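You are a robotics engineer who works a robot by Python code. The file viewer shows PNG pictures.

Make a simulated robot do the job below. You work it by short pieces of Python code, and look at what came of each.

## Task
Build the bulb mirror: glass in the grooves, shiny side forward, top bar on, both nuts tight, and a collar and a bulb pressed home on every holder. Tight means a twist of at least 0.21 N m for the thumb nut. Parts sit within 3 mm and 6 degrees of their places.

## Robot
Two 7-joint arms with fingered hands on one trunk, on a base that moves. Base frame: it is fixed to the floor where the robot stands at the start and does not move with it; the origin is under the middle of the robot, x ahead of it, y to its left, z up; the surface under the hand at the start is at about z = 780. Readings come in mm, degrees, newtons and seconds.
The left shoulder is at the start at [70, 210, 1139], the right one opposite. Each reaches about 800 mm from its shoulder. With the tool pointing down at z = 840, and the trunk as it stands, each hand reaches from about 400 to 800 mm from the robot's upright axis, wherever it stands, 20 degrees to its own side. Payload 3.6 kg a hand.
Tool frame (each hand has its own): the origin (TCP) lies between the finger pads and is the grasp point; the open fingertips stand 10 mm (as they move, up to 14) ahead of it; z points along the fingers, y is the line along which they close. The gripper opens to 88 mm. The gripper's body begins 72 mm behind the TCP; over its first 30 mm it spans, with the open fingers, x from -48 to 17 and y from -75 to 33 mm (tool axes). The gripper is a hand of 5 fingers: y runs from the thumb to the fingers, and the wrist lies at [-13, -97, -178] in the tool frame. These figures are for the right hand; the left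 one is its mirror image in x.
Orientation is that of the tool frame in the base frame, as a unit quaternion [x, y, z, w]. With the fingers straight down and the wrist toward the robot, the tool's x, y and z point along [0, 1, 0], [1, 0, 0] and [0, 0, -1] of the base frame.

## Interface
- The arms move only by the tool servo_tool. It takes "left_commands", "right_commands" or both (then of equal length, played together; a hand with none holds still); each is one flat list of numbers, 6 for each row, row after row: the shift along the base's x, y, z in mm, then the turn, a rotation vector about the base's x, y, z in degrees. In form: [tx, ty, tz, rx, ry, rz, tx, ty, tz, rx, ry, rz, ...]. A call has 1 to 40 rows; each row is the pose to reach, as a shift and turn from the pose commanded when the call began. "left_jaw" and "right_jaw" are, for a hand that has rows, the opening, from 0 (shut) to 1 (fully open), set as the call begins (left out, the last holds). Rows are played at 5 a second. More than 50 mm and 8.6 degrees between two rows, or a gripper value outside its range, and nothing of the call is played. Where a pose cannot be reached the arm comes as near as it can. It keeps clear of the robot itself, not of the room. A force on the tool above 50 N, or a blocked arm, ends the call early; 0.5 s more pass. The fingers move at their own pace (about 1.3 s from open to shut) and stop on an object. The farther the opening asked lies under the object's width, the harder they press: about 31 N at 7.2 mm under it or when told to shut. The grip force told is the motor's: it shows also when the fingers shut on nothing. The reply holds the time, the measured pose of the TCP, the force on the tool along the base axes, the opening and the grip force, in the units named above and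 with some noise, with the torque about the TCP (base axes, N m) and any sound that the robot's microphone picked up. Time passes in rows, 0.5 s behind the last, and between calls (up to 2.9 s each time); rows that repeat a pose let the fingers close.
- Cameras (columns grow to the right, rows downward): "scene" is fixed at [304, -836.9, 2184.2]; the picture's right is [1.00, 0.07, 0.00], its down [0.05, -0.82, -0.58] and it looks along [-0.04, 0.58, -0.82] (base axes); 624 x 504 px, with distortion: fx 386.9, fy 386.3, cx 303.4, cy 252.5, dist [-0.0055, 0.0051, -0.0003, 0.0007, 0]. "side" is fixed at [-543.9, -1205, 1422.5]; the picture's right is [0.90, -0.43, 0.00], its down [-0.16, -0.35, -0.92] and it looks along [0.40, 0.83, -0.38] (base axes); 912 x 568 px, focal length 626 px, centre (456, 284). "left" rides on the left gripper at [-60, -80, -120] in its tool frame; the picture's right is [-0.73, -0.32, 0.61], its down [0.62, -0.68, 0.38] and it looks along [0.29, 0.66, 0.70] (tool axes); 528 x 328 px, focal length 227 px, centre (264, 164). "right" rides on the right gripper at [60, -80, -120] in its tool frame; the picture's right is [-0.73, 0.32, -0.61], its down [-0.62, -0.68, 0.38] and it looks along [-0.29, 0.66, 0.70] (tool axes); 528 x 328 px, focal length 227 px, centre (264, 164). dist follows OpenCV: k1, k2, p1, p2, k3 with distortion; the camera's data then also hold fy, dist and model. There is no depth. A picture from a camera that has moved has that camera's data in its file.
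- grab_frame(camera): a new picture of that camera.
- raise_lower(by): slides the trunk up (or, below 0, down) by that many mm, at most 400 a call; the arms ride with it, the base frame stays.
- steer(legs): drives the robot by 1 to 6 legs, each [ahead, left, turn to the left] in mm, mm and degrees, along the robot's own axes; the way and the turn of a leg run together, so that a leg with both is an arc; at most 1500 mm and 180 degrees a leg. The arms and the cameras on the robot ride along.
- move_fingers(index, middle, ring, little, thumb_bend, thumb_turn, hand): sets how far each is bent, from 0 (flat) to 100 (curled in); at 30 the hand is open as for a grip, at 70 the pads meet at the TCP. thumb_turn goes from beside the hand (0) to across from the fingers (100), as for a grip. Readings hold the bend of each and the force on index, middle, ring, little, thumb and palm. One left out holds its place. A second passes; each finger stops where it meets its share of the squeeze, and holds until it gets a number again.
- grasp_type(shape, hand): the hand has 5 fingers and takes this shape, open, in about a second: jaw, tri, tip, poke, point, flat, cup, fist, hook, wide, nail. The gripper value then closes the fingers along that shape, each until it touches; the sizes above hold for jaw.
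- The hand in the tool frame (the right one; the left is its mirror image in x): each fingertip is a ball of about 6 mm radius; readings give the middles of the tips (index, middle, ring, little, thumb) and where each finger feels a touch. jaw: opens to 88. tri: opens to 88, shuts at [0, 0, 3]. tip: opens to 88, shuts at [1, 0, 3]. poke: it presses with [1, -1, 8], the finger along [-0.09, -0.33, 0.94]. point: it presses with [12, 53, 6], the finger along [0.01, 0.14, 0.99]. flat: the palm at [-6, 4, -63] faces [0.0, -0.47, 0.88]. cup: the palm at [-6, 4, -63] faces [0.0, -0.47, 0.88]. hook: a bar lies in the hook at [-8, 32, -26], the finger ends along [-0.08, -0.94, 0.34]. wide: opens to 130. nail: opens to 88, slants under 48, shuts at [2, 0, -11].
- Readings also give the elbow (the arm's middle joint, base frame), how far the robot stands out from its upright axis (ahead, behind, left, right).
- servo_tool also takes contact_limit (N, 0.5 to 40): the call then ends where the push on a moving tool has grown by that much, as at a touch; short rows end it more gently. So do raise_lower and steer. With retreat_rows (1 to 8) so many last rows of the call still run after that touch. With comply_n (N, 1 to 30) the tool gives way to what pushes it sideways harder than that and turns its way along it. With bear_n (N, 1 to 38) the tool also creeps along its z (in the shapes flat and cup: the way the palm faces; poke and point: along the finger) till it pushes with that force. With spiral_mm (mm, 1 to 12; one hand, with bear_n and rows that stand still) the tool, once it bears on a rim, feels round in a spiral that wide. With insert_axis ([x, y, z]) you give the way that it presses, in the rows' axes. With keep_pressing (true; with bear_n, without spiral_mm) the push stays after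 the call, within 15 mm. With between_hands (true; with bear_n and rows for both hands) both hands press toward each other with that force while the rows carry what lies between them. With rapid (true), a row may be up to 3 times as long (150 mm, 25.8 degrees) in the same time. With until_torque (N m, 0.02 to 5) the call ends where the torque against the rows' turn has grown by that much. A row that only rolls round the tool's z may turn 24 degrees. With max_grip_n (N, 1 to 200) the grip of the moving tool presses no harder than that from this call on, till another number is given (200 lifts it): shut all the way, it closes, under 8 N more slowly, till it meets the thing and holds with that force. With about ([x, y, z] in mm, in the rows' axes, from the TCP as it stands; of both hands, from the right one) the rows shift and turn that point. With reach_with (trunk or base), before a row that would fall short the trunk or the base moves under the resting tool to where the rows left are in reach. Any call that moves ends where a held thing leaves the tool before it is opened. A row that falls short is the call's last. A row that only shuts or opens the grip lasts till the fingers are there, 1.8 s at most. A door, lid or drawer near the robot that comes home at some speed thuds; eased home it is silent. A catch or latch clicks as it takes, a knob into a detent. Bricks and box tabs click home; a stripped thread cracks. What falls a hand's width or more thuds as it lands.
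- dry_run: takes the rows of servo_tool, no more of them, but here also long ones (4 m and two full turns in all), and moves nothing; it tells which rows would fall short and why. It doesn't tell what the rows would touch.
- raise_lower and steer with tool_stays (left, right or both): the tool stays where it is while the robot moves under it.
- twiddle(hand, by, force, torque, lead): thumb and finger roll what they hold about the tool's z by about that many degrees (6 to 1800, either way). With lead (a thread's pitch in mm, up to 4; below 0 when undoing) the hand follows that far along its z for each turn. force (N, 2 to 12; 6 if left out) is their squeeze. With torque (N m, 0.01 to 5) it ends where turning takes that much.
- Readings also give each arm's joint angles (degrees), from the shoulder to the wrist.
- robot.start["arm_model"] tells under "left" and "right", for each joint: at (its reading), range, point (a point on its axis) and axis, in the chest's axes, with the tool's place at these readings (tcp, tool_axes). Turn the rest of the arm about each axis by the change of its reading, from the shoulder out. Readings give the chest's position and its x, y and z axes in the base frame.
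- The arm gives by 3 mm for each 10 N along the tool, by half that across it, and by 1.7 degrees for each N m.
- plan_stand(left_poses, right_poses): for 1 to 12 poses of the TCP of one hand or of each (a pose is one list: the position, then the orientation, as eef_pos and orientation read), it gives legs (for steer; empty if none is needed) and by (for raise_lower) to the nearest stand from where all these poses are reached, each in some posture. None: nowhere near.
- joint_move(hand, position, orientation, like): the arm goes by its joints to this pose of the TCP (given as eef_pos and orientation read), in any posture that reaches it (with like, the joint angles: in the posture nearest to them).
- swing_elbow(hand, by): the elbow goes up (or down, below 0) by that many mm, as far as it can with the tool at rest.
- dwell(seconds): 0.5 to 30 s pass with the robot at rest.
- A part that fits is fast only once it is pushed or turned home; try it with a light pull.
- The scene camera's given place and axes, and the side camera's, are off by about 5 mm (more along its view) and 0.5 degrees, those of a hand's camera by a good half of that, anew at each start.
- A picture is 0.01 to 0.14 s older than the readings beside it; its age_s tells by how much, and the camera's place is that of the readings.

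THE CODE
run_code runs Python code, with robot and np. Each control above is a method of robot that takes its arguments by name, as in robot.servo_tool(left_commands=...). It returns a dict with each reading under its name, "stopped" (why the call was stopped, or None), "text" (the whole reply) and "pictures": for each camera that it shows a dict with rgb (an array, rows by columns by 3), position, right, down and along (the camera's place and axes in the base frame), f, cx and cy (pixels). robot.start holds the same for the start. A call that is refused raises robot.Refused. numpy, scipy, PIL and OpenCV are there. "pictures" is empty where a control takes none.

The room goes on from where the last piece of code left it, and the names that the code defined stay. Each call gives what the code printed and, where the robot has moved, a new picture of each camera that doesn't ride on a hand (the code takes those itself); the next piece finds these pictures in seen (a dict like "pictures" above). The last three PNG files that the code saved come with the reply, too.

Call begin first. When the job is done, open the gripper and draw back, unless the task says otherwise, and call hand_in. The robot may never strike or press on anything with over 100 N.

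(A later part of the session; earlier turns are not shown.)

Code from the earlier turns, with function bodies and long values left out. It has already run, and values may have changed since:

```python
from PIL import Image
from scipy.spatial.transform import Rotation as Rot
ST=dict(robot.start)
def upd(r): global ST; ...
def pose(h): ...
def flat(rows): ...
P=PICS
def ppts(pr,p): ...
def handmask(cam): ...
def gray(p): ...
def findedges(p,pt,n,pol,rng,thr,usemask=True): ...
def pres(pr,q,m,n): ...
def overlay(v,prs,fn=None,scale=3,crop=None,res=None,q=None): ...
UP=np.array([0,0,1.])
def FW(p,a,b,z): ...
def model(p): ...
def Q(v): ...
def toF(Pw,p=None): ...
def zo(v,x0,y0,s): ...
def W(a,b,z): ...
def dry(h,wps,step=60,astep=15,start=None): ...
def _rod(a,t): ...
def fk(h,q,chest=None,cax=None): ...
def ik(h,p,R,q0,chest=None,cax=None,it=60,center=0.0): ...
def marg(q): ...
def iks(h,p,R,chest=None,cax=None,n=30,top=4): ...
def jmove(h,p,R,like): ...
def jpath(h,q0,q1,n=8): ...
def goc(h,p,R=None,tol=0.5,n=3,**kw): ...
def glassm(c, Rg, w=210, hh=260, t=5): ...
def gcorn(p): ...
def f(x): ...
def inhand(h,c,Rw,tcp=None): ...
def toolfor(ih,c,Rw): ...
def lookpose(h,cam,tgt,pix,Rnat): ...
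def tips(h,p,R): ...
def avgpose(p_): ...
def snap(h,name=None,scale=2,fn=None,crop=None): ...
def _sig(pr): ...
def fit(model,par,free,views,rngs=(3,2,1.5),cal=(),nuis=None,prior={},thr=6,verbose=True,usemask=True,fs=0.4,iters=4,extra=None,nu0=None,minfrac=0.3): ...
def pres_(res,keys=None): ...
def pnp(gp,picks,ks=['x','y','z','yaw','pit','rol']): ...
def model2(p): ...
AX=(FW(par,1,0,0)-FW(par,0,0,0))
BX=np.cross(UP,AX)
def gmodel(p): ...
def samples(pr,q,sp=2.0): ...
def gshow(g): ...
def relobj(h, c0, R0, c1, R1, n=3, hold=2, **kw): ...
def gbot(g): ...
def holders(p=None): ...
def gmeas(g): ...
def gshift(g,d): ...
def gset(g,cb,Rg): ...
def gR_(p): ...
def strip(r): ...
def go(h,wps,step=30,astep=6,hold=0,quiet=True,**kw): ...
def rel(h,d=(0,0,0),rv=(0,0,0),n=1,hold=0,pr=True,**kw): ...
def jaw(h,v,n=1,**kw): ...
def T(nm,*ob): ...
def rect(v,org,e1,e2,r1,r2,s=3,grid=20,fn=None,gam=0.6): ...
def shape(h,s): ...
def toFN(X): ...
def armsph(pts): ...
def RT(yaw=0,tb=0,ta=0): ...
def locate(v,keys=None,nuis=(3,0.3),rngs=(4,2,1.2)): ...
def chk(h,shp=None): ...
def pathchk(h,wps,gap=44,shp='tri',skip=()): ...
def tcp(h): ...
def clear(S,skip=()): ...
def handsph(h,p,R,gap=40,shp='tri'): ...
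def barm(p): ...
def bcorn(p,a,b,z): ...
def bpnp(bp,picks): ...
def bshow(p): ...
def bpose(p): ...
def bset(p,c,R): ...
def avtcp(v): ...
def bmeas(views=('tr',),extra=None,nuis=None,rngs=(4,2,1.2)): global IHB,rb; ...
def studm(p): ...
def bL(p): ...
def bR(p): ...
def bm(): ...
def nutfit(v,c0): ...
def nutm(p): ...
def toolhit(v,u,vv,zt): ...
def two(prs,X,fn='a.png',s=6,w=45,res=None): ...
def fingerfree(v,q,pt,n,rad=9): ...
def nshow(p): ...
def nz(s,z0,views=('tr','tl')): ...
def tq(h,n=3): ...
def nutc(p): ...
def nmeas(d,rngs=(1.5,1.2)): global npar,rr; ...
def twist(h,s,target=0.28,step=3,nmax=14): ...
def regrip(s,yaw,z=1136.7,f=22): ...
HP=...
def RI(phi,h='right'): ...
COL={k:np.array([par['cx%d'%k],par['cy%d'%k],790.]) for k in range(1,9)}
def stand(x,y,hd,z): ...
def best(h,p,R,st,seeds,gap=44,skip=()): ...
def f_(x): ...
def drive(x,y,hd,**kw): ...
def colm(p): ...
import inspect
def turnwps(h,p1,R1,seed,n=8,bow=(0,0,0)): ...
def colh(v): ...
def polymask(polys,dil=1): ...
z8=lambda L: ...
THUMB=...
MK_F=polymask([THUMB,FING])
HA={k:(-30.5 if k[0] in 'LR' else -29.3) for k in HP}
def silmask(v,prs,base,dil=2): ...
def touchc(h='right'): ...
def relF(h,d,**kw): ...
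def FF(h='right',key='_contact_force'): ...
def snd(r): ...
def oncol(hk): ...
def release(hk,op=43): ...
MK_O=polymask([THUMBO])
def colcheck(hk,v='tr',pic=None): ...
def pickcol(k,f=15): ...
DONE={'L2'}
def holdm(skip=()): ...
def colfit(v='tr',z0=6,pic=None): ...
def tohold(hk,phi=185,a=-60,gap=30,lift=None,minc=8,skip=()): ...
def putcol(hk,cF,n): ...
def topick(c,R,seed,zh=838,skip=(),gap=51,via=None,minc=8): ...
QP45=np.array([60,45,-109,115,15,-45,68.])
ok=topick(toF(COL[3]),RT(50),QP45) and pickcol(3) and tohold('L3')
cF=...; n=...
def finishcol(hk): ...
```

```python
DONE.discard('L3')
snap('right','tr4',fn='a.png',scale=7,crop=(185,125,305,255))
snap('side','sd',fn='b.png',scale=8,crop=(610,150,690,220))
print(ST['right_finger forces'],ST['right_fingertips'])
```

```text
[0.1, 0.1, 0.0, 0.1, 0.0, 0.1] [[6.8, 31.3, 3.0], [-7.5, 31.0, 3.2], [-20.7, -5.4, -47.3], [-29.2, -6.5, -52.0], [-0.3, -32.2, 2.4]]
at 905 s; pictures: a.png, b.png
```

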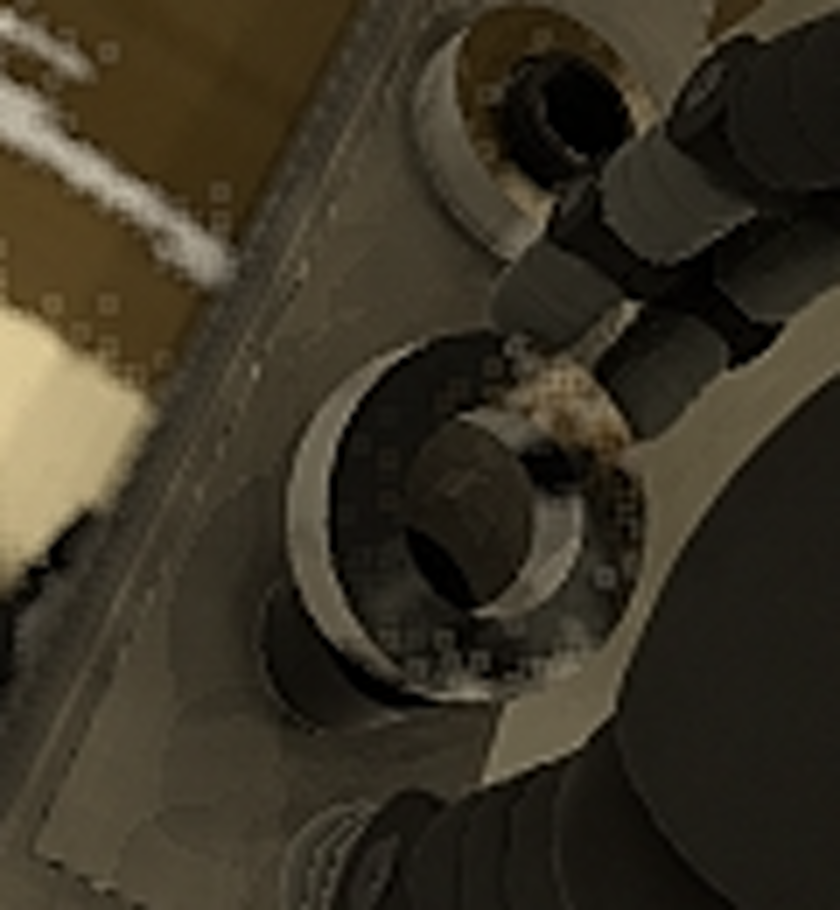

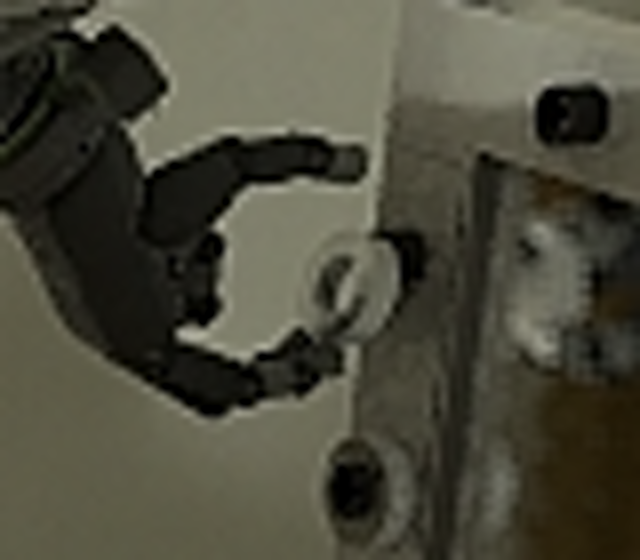

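```python
v='tr4';P[v]['mask']=MK_O*0;m=colh(v)
bestf=None
for rx in(5,15,25):
  for z in(8,11,14):
    p0=dict(x=0,y=9,z=z,rx=rx,ry=0)
    try: r1=fit(m,p0,list(p0),[v],rngs=(4,3,2,1),prior=dict(x=(0,1.5),y=(9,1.5),z=(z,5),rx=(rx,15),ry=(0,5)),thr=5,verbose=False,minfrac=0.15)
    except Exception as e: continue
    rs=np.concatenate(r1['rs']);sc=(np.abs(rs)<0.3).sum();print(rx,z,sc,{k:round(float(x),1) for k,x in r1['par'].items()})
    if bestf is None or sc>bestf[0]: bestf=(sc,r1)
r1=bestf[1];overlay(v,m(r1['par']),'a.png',7,(185,125,305,255),res=r1);print(ST['right_bend'],toF(avtcp(v)[0]))
```

```text
5 8 47 {'x': -0.5, 'y': 11.3, 'z': 12.2, 'rx': 0.2, 'ry': -0.4}
5 11 125 {'x': 0.4, 'y': 10.4, 'z': 11.4, 'rx': -15.9, 'ry': 2.1}
5 14 63 {'x': -0.4, 'y': 10.5, 'z': 13.3, 'rx': -10.2, 'ry': -0.0}
15 8 35 {'x': -0.5, 'y': 10.4, 'z': 9.6, 'rx': 12.9, 'ry': -0.6}
15 11 28 {'x': 0.1, 'y': 9.8, 'z': 11.6, 'rx': 10.6, 'ry': 0.0}
15 14 43 {'x': -0.3, 'y': 8.4, 'z': 14.0, 'rx': 14.3, 'ry': 2.3}
25 8 36 {'x': -0.7, 'y': 9.9, 'z': 8.6, 'rx': 19.6, 'ry': 1.0}
25 11 27 {'x': -0.0, 'y': 9.5, 'z': 12.5, 'rx': 23.4, 'ry': -0.5}
25 14 40 {'x': -0.3, 'y': 10.2, 'z': 14.2, 'rx': 22.7, 'ry': 1.8}
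[46.0, 47.0, 95.0, 96.0, 46.0, 99.0] [ -51.9  125.6 1041.3]
at 905 s; pictures: a.png
```

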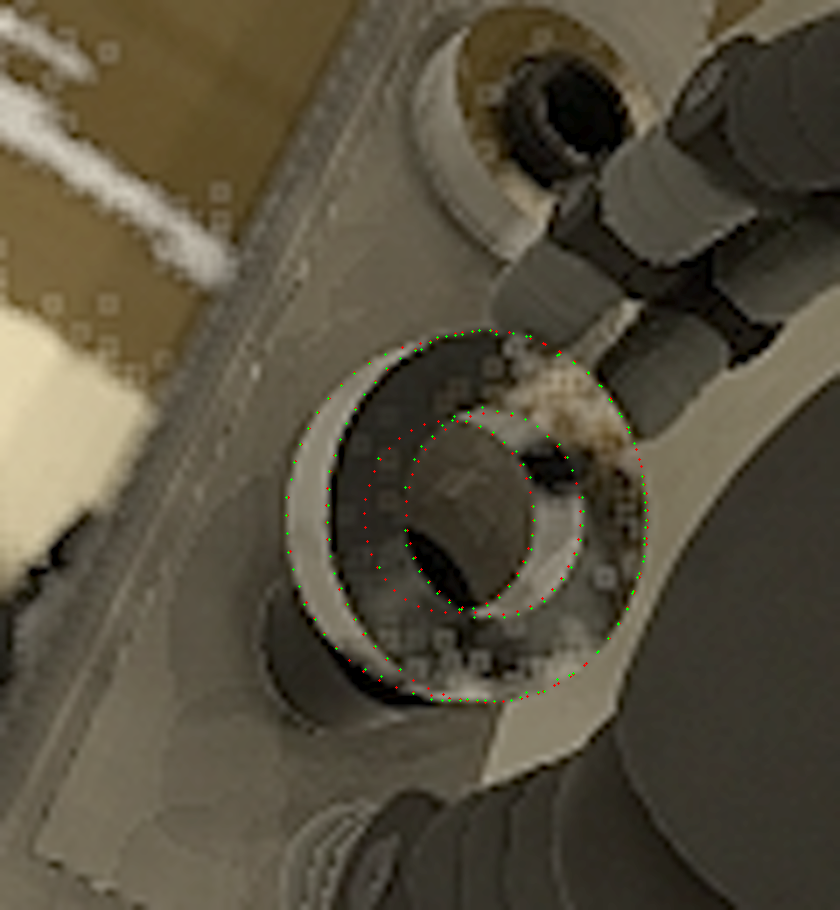

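```python
tp,tR=avtcp('tr4')
rv=tR.apply([-16,0,0]);ab=tR.apply([0,31.2,3.1])
s_=lambda t:t*t*(3-2*t)
rows=[np.r_[0,0,0,rv*s_((i+1)/20)] for i in range(20)]
d=robot.dry_run(right_commands=flat(rows),about=[float(x) for x in ab]) if 'about' in inspect.signature(robot.dry_run).parameters else None
R1=Rot.from_rotvec(np.radians(rv))*tR;p1=tp+ab-Rot.from_rotvec(np.radians(rv)).apply(ab)
dry('right',[(p1,R1)],step=10,astep=4);pathchk('right',[(p1,R1)],gap=52)
```

```text
4 ['every row is in reach']
path hand (3, 'bar', 17, [-43.0, 126.0, 1041.0]) arm (117, 'bar', 14) margin 20 q end [  93.    6. -106.   64.   64.  -61. -100.]
at 905 s; pictures: scene, side
```

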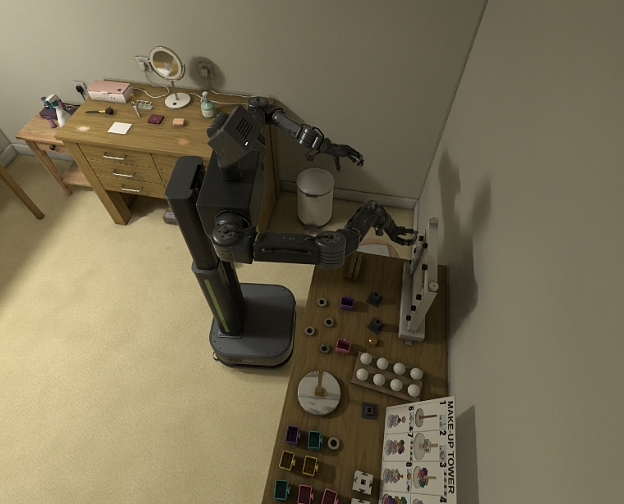

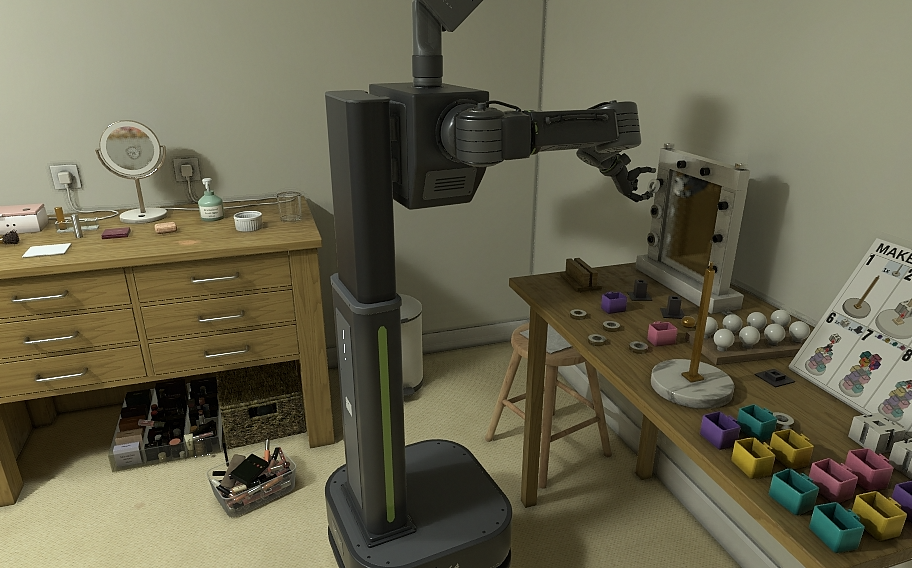

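```python
r=upd(robot.servo_tool(right_commands=flat(rows+[rows[-1]]),about=[float(x) for x in ab]));print(r['stopped'],strip(r),FF())
def loosefit(v,p0,pic='a.png'):
    P[v]['mask']=MK_O*0;m=colh(v);bestf=None
    for drx in(-5,0,5):
      for dz in(-2,0,2):
        p=dict(p0,rx=p0['rx']+drx,z=p0['z']+dz)
        try: r1=fit(m,p,list(p),[v],rngs=(3,2,1),prior=dict(x=(0,1.5),y=(p['y'],1.5),z=(p['z'],5),rx=(p['rx'],15),ry=(0,5)),thr=5,verbose=False,minfrac=0.15)
        except Exception as e: continue
        sc=(np.abs(np.concatenate(r1['rs']))<0.3).sum()
        if bestf is None or sc>bestf[0]: bestf=(sc,r1)
    r1=bestf[1];print(bestf[0]);pres_(r1);overlay(v,m(r1['par']),pic,7,(185,125,305,255),res=r1);return r1['par']
snap('right','tr4');pp=loosefit('tr4',dict(x=0.4,y=9,z=6.5,rx=0,ry=1));print(ST['right_fingertips'])
```

```text
None [] [ 0.4 -1.2  0.2]
111
{'x': (-0.57, 0.28), 'y': (8.82, 0.4), 'z': (6.21, 0.57), 'rx': (1.87, 0.55), 'ry': (1.2, 0.61)}
[[7.4, 31.1, 2.5], [-7.4, 32.3, 3.2], [-20.7, -5.4, -47.3], [-31.6, -7.6, -51.7], [-0.3, -32.2, 2.4]]
at 909 s; pictures: scene, side, a.png
```

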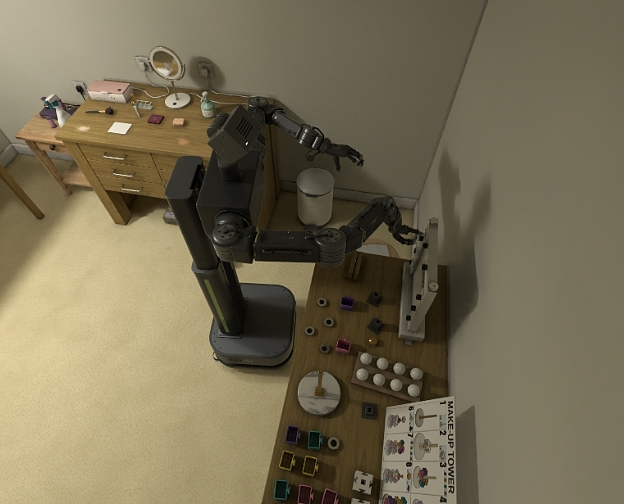

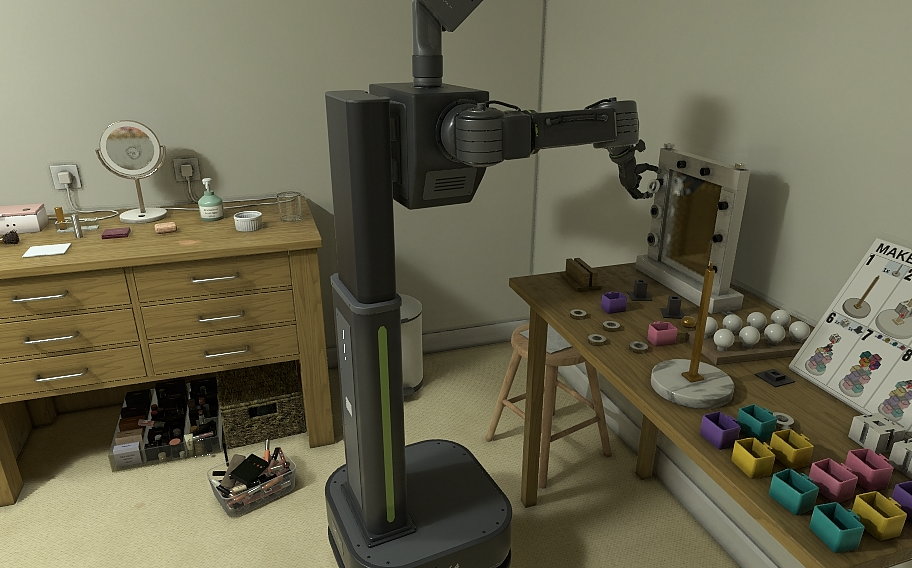

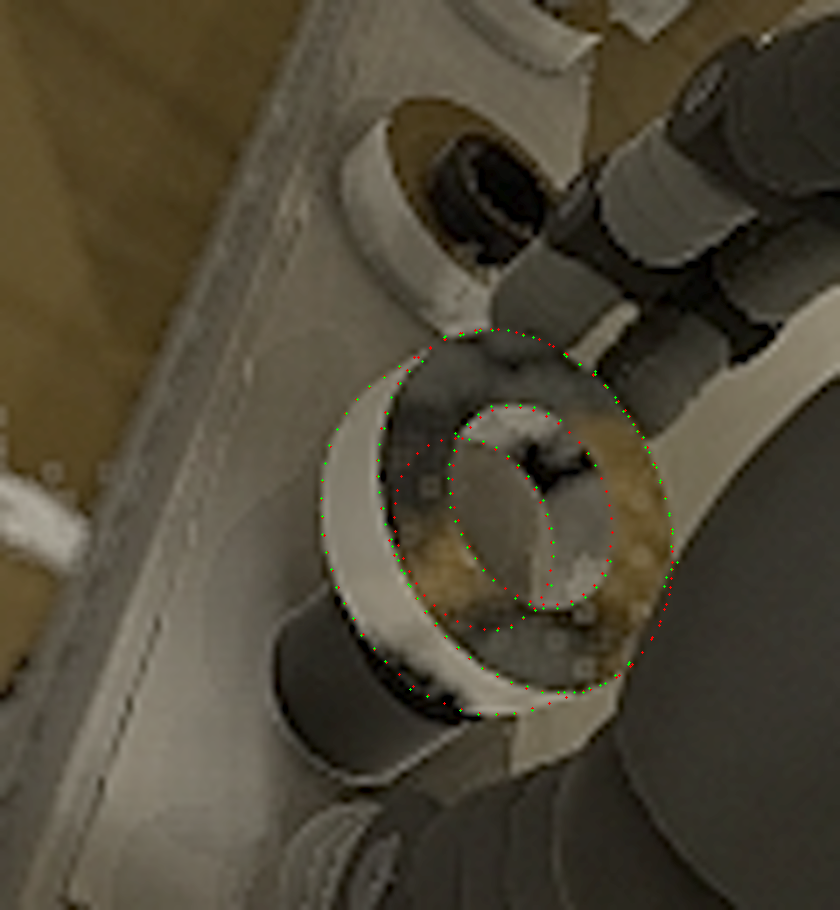

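```python
for tb in(52,57,60,63,66):
    r=upd(robot.move_fingers(hand='right',thumb_bend=tb));print(tb,r['right_bend'],r['right_fingertips'][0],r['right_fingertips'][1],r['right_fingertips'][4],r['right_finger forces'],r.get('right_touch'),r['stopped'])
    t=r['right_fingertips'][4]
    if abs(t[0])>3 or not(0<t[2]<7): print('odd path');break
    if r['right_finger forces'][4]>3: break
snap('right','tr4',fn='a.png',scale=7,crop=(185,125,305,255))
```

```text
52 [47.0, 47.0, 95.0, 96.0, 49.0, 100.0] [7.4, 31.1, 2.5] [-7.4, 32.3, 3.2] [1.3, -27.5, 3.1] [0.0, 0.1, 0.1, 0.1, 0.0, 0.0] None None
57 [47.0, 47.0, 95.0, 96.0, 52.0, 100.0] [7.4, 31.1, 2.5] [-7.4, 32.3, 3.2] [1.9, -21.5, 3.1] [0.1, 0.1, 0.0, 0.0, 0.1, 0.0] None None
60 [47.0, 47.0, 95.0, 96.0, 54.0, 100.0] [7.4, 31.1, 2.5] [-7.4, 32.3, 3.2] [1.7, -17.8, 3.5] [0.1, 0.1, 0.0, 0.0, 0.0, 0.0] None None
63 [46.0, 46.0, 95.0, 96.0, 62.0, 100.0] [7.5, 32.0, 2.9] [-7.4, 32.3, 3.2] [0.8, -14.4, 2.2] [0.2, 0.6, 0.1, 0.1, 0.7, 0.1] [[6.3, 27.1, 3.1], [-5.8, 26.8, 3.2], None, None, [-1.1, -9.6, 1.8]] None
66 [45.0, 45.0, 95.0, 96.0, 66.0, 100.0] [7.7, 32.4, 3.5] [-7.8, 34.2, 3.9] [0.9, -11.7, 1.9] [1.5, 1.8, 0.0, 0.0, 3.7, 0.0] [[6.1, 28.1, 2.8], [-7.0, 28.8, 2.5], None, None, [-0.8, -8.4, 3.7]] None
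at 914 s; pictures: scene, side, a.png
```

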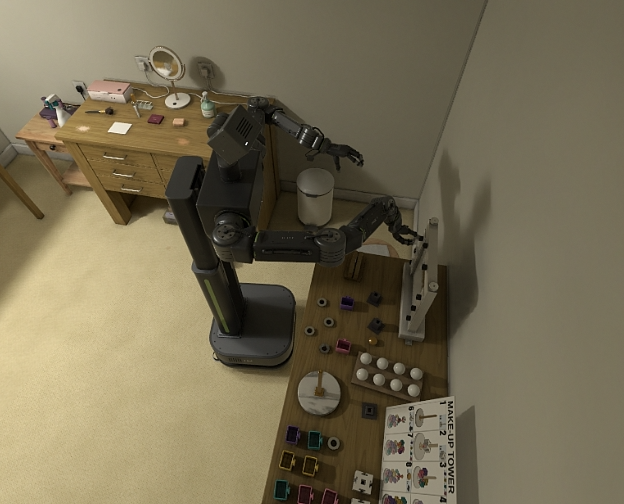

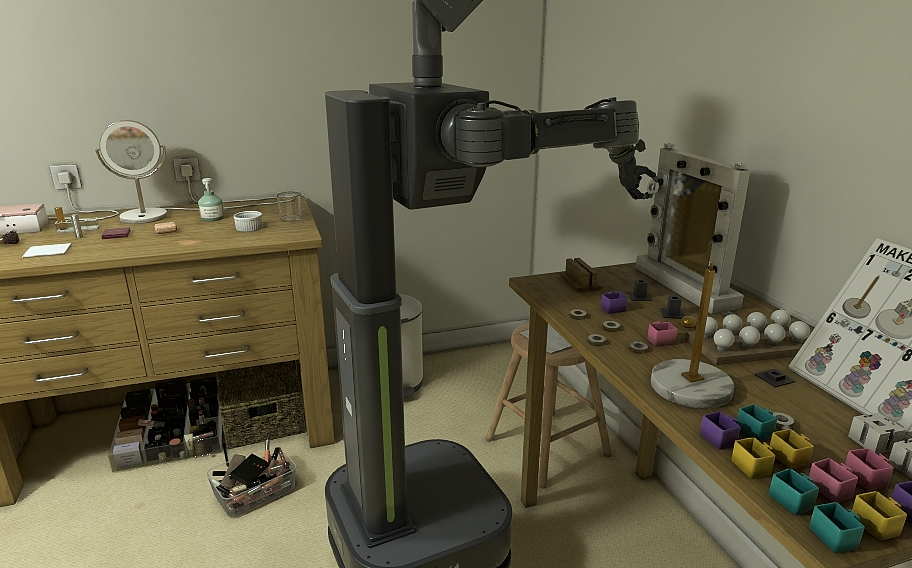

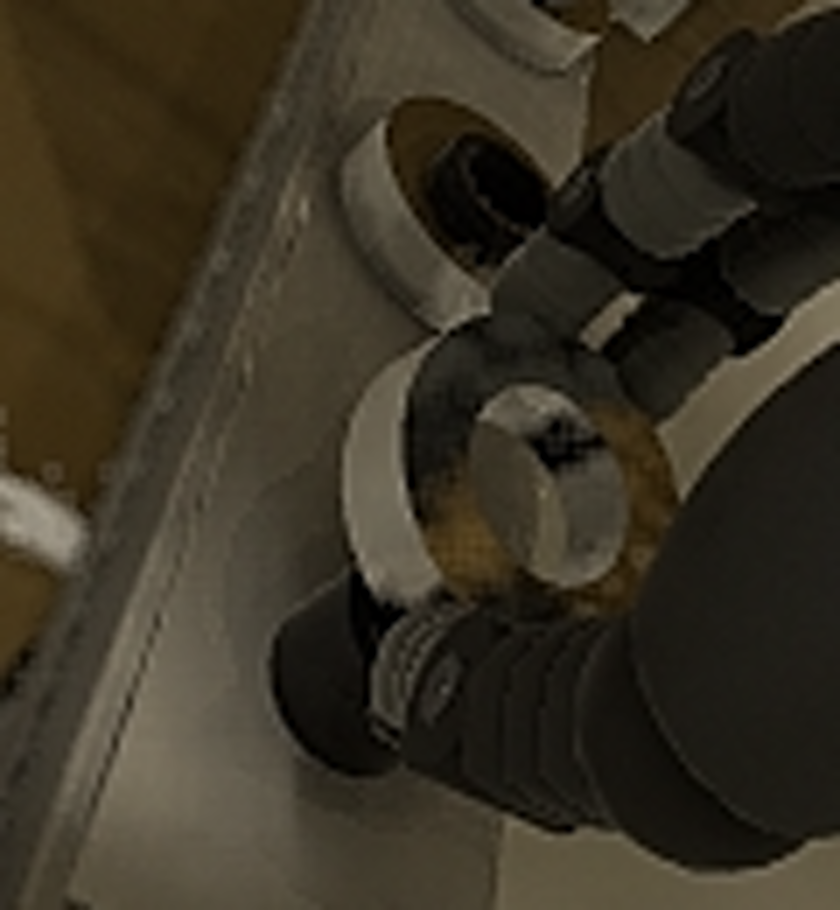

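```python
r=upd(robot.move_fingers(hand='right',thumb_bend=70));print(r['right_bend'],r['right_fingertips'],r['right_finger forces'],r.get('right_touch'))
r=relF('right',(-14,0,0),n=5,hold=1)
r=go('right',(W(-58,125.5,1040.3+11),RI(185)),step=4,astep=2,hold=2)
print(ST['right_finger forces'],ST.get('right_touch'))
snap('right','tr');tc=touchc();pp=loosefit('tr',dict(x=0,y=tc[1],z=6,rx=2,ry=1))
```

```text
[44.0, 43.0, 95.0, 96.0, 74.0, 100.0] [[7.6, 35.3, 3.0], [-7.0, 36.0, 3.6], [-20.7, -5.4, -47.3], [-31.6, -7.6, -51.7], [-1.1, -8.5, 4.8]] [2.9, 3.7, 0.0, 0.1, 10.9, 0.0] [[6.1, 31.0, 2.8], [-8.2, 31.9, 4.5], None, None, [-1.6, -7.0, 7.2]]
pF [ -57.4  126.9 1040.3] F [-0.5, -0.7, 0.3] T [-0.02, 0.03, 0.03] gap 28.9 ff [3.5, 4.6, 0.1, 0.0, 8.1, 0.0] |  []
[3.4, 4.6, 0.1, 0.0, 8.0, 0.0] [[6.9, 31.8, 2.6], [-7.3, 33.5, 3.7], None, None, [-2.5, -2.7, 3.7]]
86
{'x': (-2.52, 0.36), 'y': (15.25, 0.64), 'z': (5.56, 0.8), 'rx': (1.7, 0.73), 'ry': (3.36, 0.74)}
at 919 s; pictures: scene, side, a.png
```

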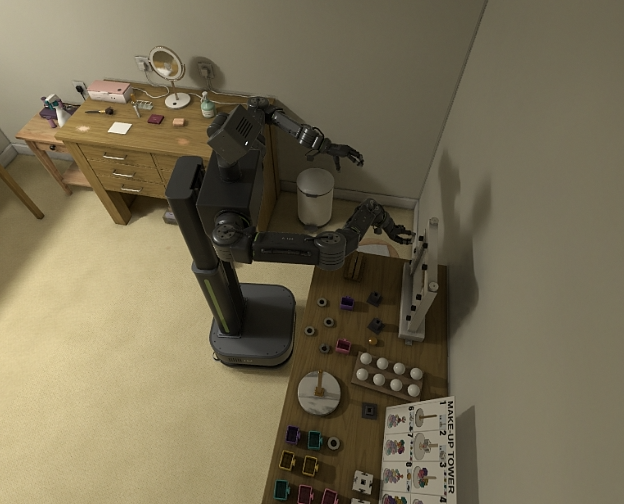

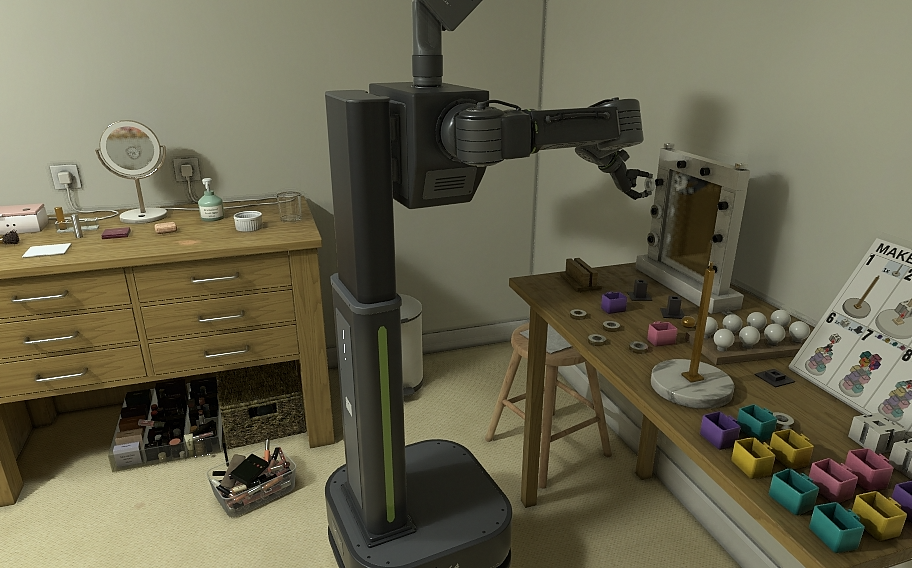

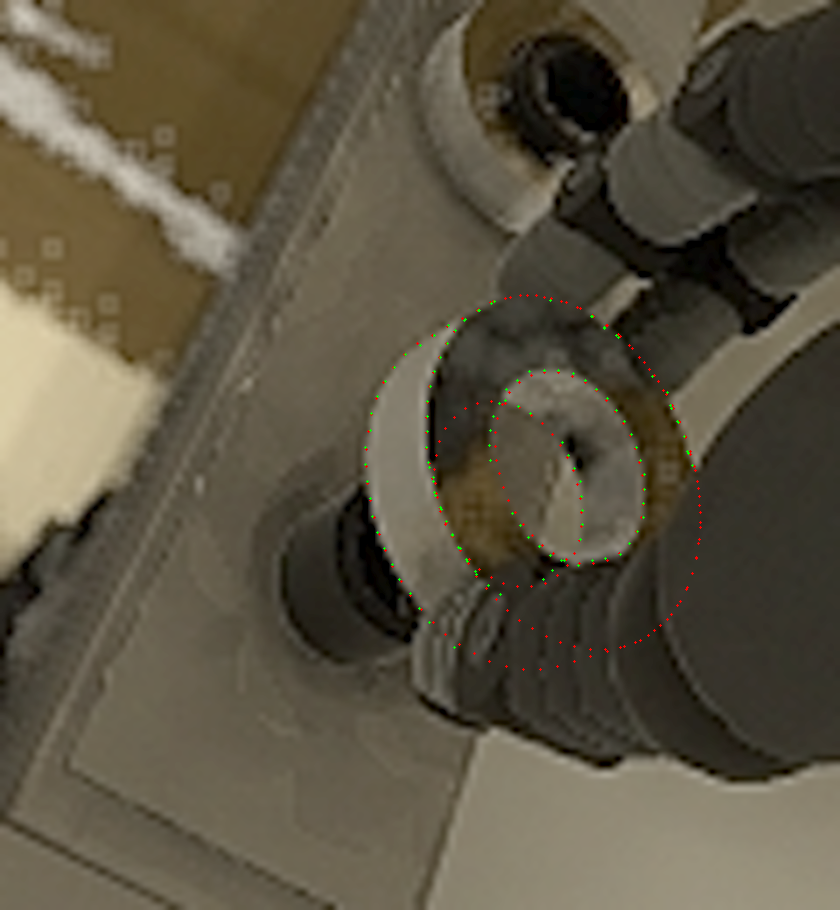

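```python
v='tr';m=colh(v);snap('right','tr');pp=loosefit('tr',pp)
z7=lambda L:[(185+x/7,125+y/7) for x,y in L]
MKt=polymask([THUMB,z7([(410,630),(480,580),(620,550),(700,450),(840,320),(840,780),(600,770),(420,700)]),z7([(490,290),(560,190),(700,40),(840,0),(840,330),(680,400)])])
P[v]['mask']=silmask(v,[m(pp)['ob'][0]],MKt|MK_F)
r2=fit(holdm(),dict(da=0,db=0.5,dz=0),['da','db','dz'],[v],rngs=(3,2,1.2),prior=dict(da=(0,0.8),db=(0.5,1.2),dz=(0,1.2)),thr=5,verbose=False,minfrac=0.2);pres_(r2);print([(o[1],len(o[2])) for o in r2['obs']])
tp,tR=avtcp(v);Rr=tR*Rot.from_euler('xy',[pp['rx'],pp['ry']],degrees=True);n=Rr.apply([0,0,1]);c=tp+tR.apply([pp['x'],pp['y'],pp['z']])+5*n
cF=toF(c)-np.array([r2['par'][k] for k in('da','db','dz')]);print(cF,np.degrees([n@BX,n[2]]))
def putcol(hk,cF,n,off=None):
    tp,tR=avtcp('tr');zb=-(toF(tp)[0]-cF[0]);arm=AX*zb if off is None else off
    ax=np.cross(n,AX);ang=np.degrees(np.arcsin(np.linalg.norm(ax)));rv=ax/np.linalg.norm(ax)*ang*0.7 if ang>1 else np.zeros(3)
    d=np.array([HA[hk]-3,*HP[hk]])-cF;d=AX*d[0]+BX*d[1]+UP*d[2]-np.cross(np.radians(rv),arm);zb+=np.cross(np.radians(rv),arm)@AX
    r=rel('right',d,rv,n=4,hold=2,pr=False)
    snap('right','tr2')
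    r=relF('right',(21,0,0),n=21,contact_limit=3,pr=False);a=toF(tcp('right'));print('stop at',np.round(a,1),'collar back',round(a[0]+zb,1),'depth',round(a[0]+zb-HA[hk],1),FF(),ST['right_finger forces'])
    snap('right','tr3')
    Image.fromarray(np.hstack([overlay(v,{},None,5,(195,135,295,245)) for v in('tr2','tr3')])).save('b.png')
    return a[0]+zb-HA[hk]>11.5
print(putcol('L3',cF,n,off=c-tp))
```

```text
85
{'x': (-2.45, 0.35), 'y': (15.03, 0.62), 'z': (5.3, 0.78), 'rx': (1.9, 0.73), 'ry': (3.11, 0.74)}
{'da': (-0.27, 0.2), 'db': (0.5, 0.09), 'dz': (-0.88, 0.1)}
[('TL', 56), ('L3', 18), ('L2', 34), ('L2m', 15), ('L1', 35), ('L1m', 12)]
[ -47.6  125.8 1037.5] [-3.2  1.5]
  !! stopped in row 17 (right hand): the force on the tool changed by as much as was asked; the commanded pose now lies on the row's line, as far along as the tool got []
stop at [ -29.3  122.5 1054.9] collar back -19.2 depth 11.3 [ 0.1 -0.1  1.7] [3.3, 4.3, 0.0, 0.0, 8.5, 0.0]
False
at 924 s; pictures: scene, side, a.png, b.png
```

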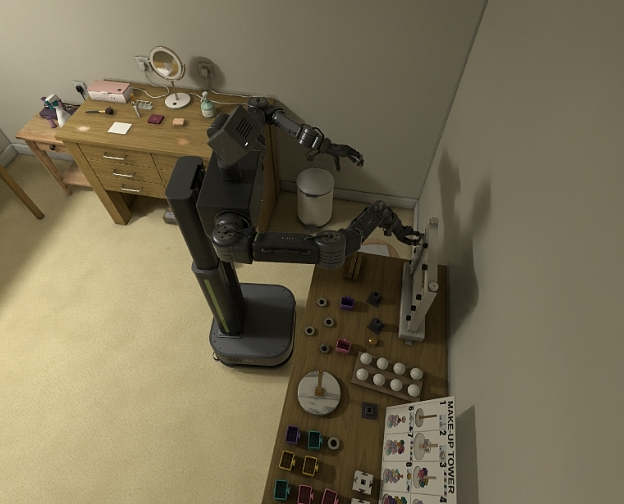

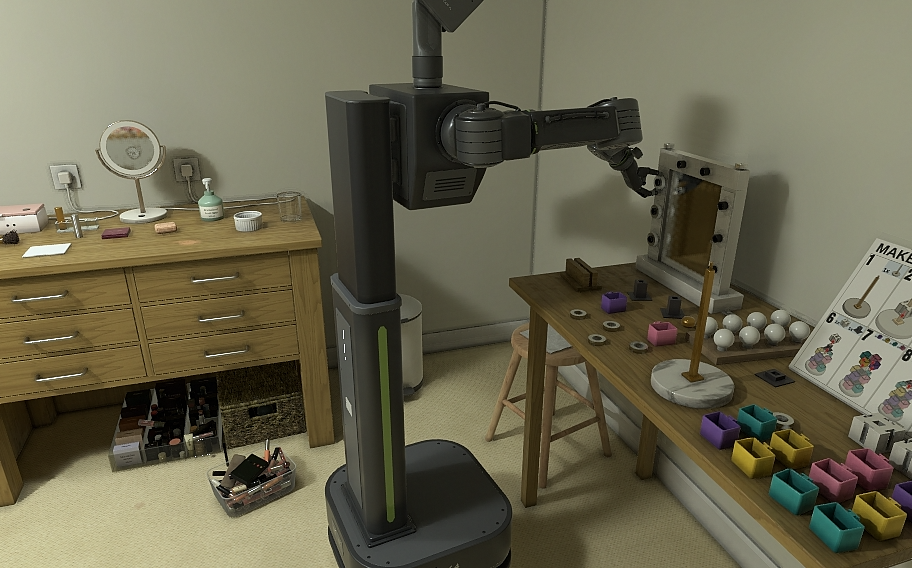

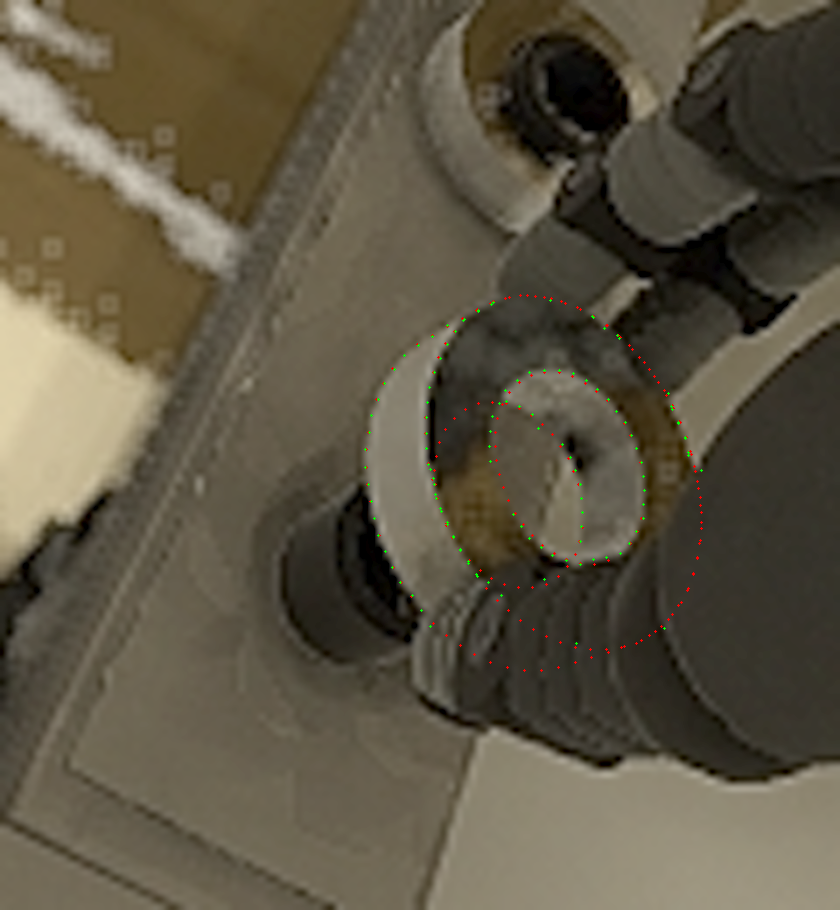

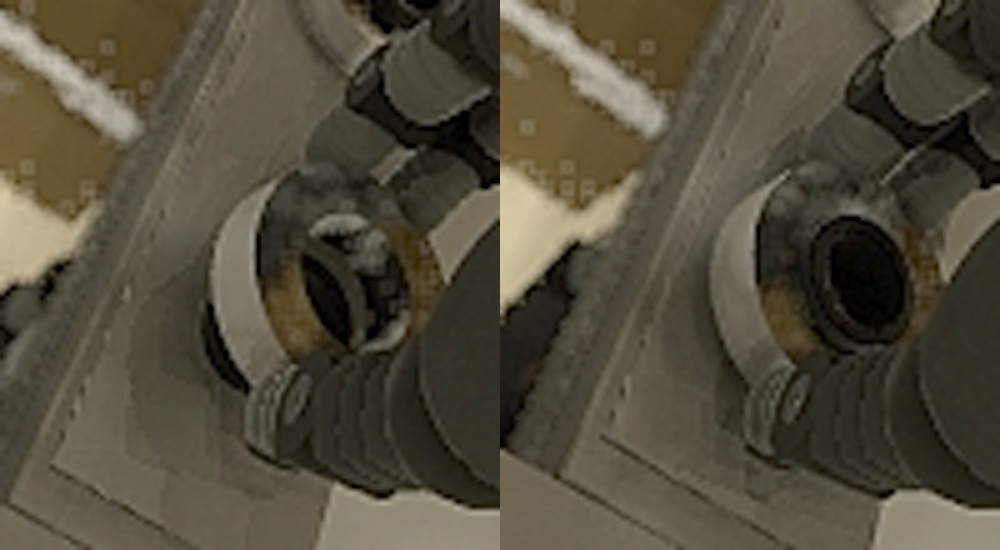

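```python
def backto(a,h='right',st=4):
    for i in range(4):
        d=a-toF(tcp(h))[0]
        if d>-1.5: return True
        relF(h,(d,0,0),n=max(1,int(-d/st)),hold=1,pr=False)
    return toF(tcp(h))[0]<a+1.5
def seatcol(hk):
    if toF(tcp('right'))[0]>-41.5: print('NOT CLEAR');return False
    jaw('right',19/88,n=2)
    p=toF(tcp('right'));relF('right',np.array([-42,HP[hk][0]+0.8,HP[hk][1]+0.3])-p,n=3,hold=1,pr=False)
    if max(ST['right_finger forces'])>1: print('TOUCHING');return False
    r=relF('right',(9,0,0),n=9,contact_limit=3,pr=False)
    r=relF('right',(2,0,0),n=2,hold=2,pr=False);print('seat',np.round(toF(tcp('right')),1),FF(key='_mean force'),ST['right_finger forces'],r.get('right_touch'))
    if not backto(-54): return False
    jaw('right',0.58,n=2);return True
def release(hk,op=44):
    r=jaw('right',op/88,n=3)
    if not backto(-44): print('NO RETREAT');return False
    return seatcol(hk)
r=relF('right',(1.5,0,0.5),n=2,hold=1)
r=upd(robot.move_fingers(hand='right',thumb_bend=55,index=39,middle=39));print(r['right_fingertips'],r['right_finger forces'])
print(backto(-46))
snap('right','tr4',fn='b.png',scale=7,crop=(185,125,305,255))
```

```text
pF [ -28.4  122.5 1054.9] F [-1.1, -1.7, -0.5] T [0.01, -0.01, 0.05] gap 28.7 ff [3.5, 4.7, 0.0, 0.0, 8.8, 0.0] |  []
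[[5.6, 40.3, 2.5], [-8.7, 40.5, 2.8], [-20.7, -5.4, -47.3], [-31.6, -7.6, -51.7], [-4.8, -23.4, 2.1]] [0.1, 0.0, 0.1, 0.0, 0.1, 0.0]
True
at 928 s; pictures: scene, side, b.png
```

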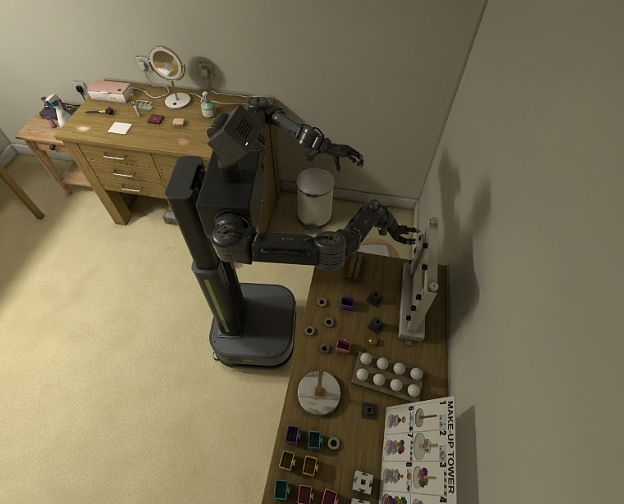

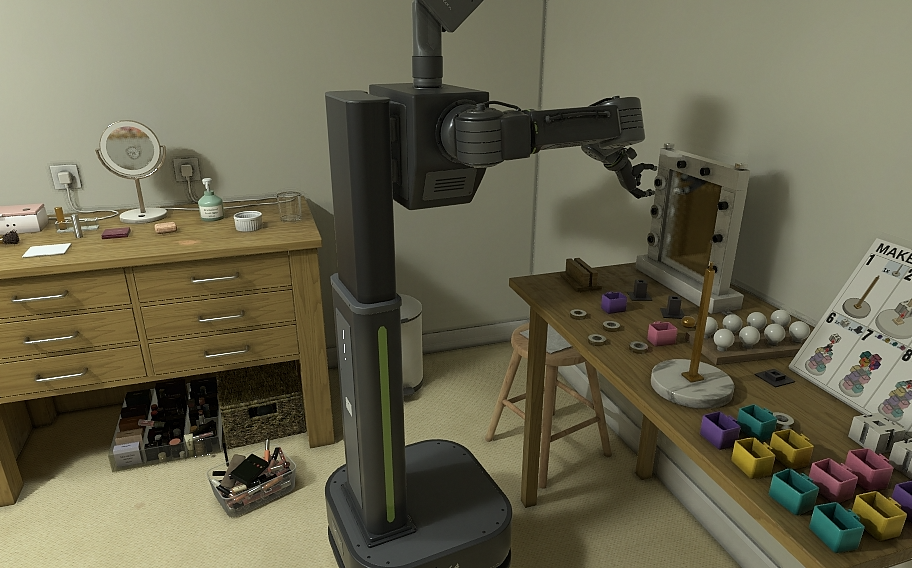

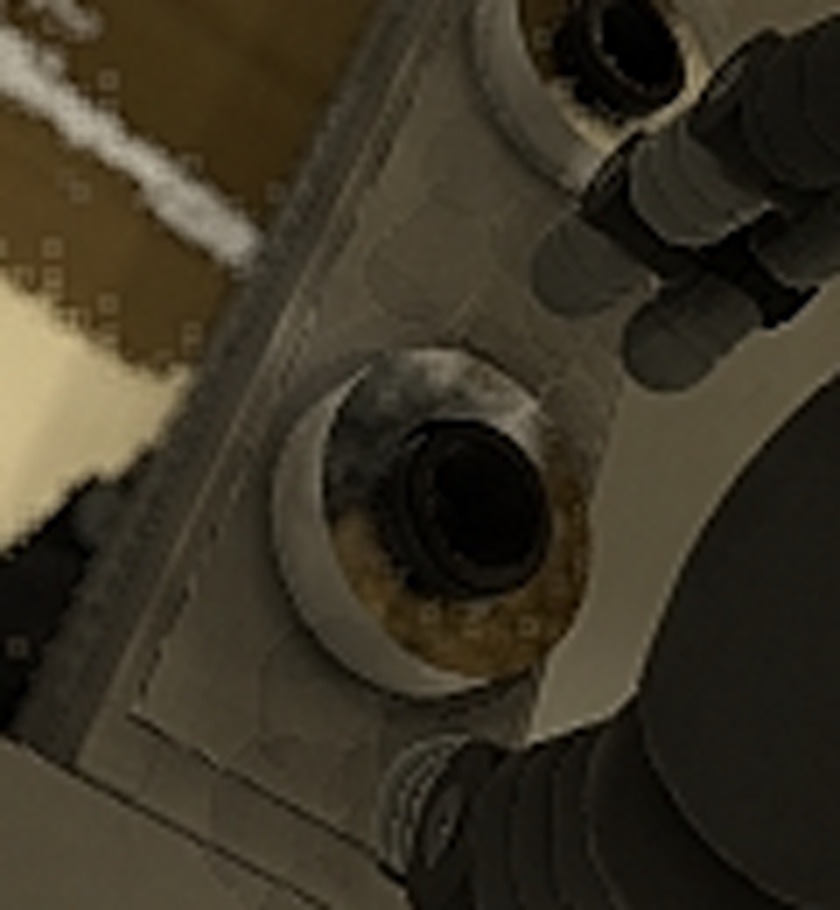

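```python
go('right',(W(-56,125.5,1040.5),RI(185)),step=6,astep=2,hold=1)
jaw('right',0.55,n=3)
seatcol('L3');DONE.add('L3');snap('right','tr');colcheck('L3',pic='a.png');chk('right')
```

```text
jaw 0.55 gap 47.9 grip 0.1 F [-0.05, -0.2, 0.16] T [0.0, 0.02, -0.01] tips [[6.6, 29.4, 3.4], [-6.2, 31.5, 3.2], [-20.7, -5.4, -47.3], [-31.6, -7.6, -51.7], [-0.7, -29.8, 0.6]] ff [0.0, 0.0, 0.1, 0.0, 0.0, 0.0] touch None None []
jaw 0.2159090909090909 gap 16.8 grip 0.0 F [-0.09, 0.13, -0.18] T [0.0, -0.01, -0.01] tips [[6.4, 15.2, 2.9], [-7.3, 15.0, 3.0], [-21.2, -6.2, -47.2], [-31.6, -7.6, -51.7], [0.3, -16.1, 3.1]] ff [0.0, 0.1, 0.0, 0.1, 0.0, 0.1] touch None None []
  !! stopped in row 8 (right hand): the force on the tool changed by as much as was asked; the commanded pose now lies on the row's line, as far along as the tool got []
seat [ -36.3  126.2 1040.3] [-3.7 -0.1 -0.2] [2.8, 2.1, 0.0, 0.0, 0.0, 0.0] [[6.5, 15.4, 10.1], [-10.8, 14.1, 10.1], None, None, None]
jaw 0.58 gap 49.7 grip 0.0 F [0.1, 0.28, 0.22] T [-0.01, 0.05, 0.0] tips [[7.6, 30.6, 3.3], [-6.9, 32.1, 3.1], [-21.2, -6.2, -47.2], [-31.6, -7.6, -51.7], [0.1, -31.6, 3.1]] ff [0.1, 0.0, 0.0, 0.1, 0.0, 0.0] touch None None []
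{'da': (-0.78, 0.53), 'db': (2.04, 0.28), 'dz': (-0.92, 0.3), 's': (0.32, 0.48), 'tb': (-0.01, 0.89), 'tz': (-0.51, 0.91)}
right pF [ -52.7  126.4 1039.7] q [  92.    6. -111.   75.   40.  -64.  -79.] elbF [-334. -126. 1233.] arm [('bar', (152, 14)), ('nutL', (168, 14))] hand [('holdL', (13, 23)), ('bar', (16, 17)), ('postL', (27, 23))]
at 938 s; pictures: scene, side, a.png
```

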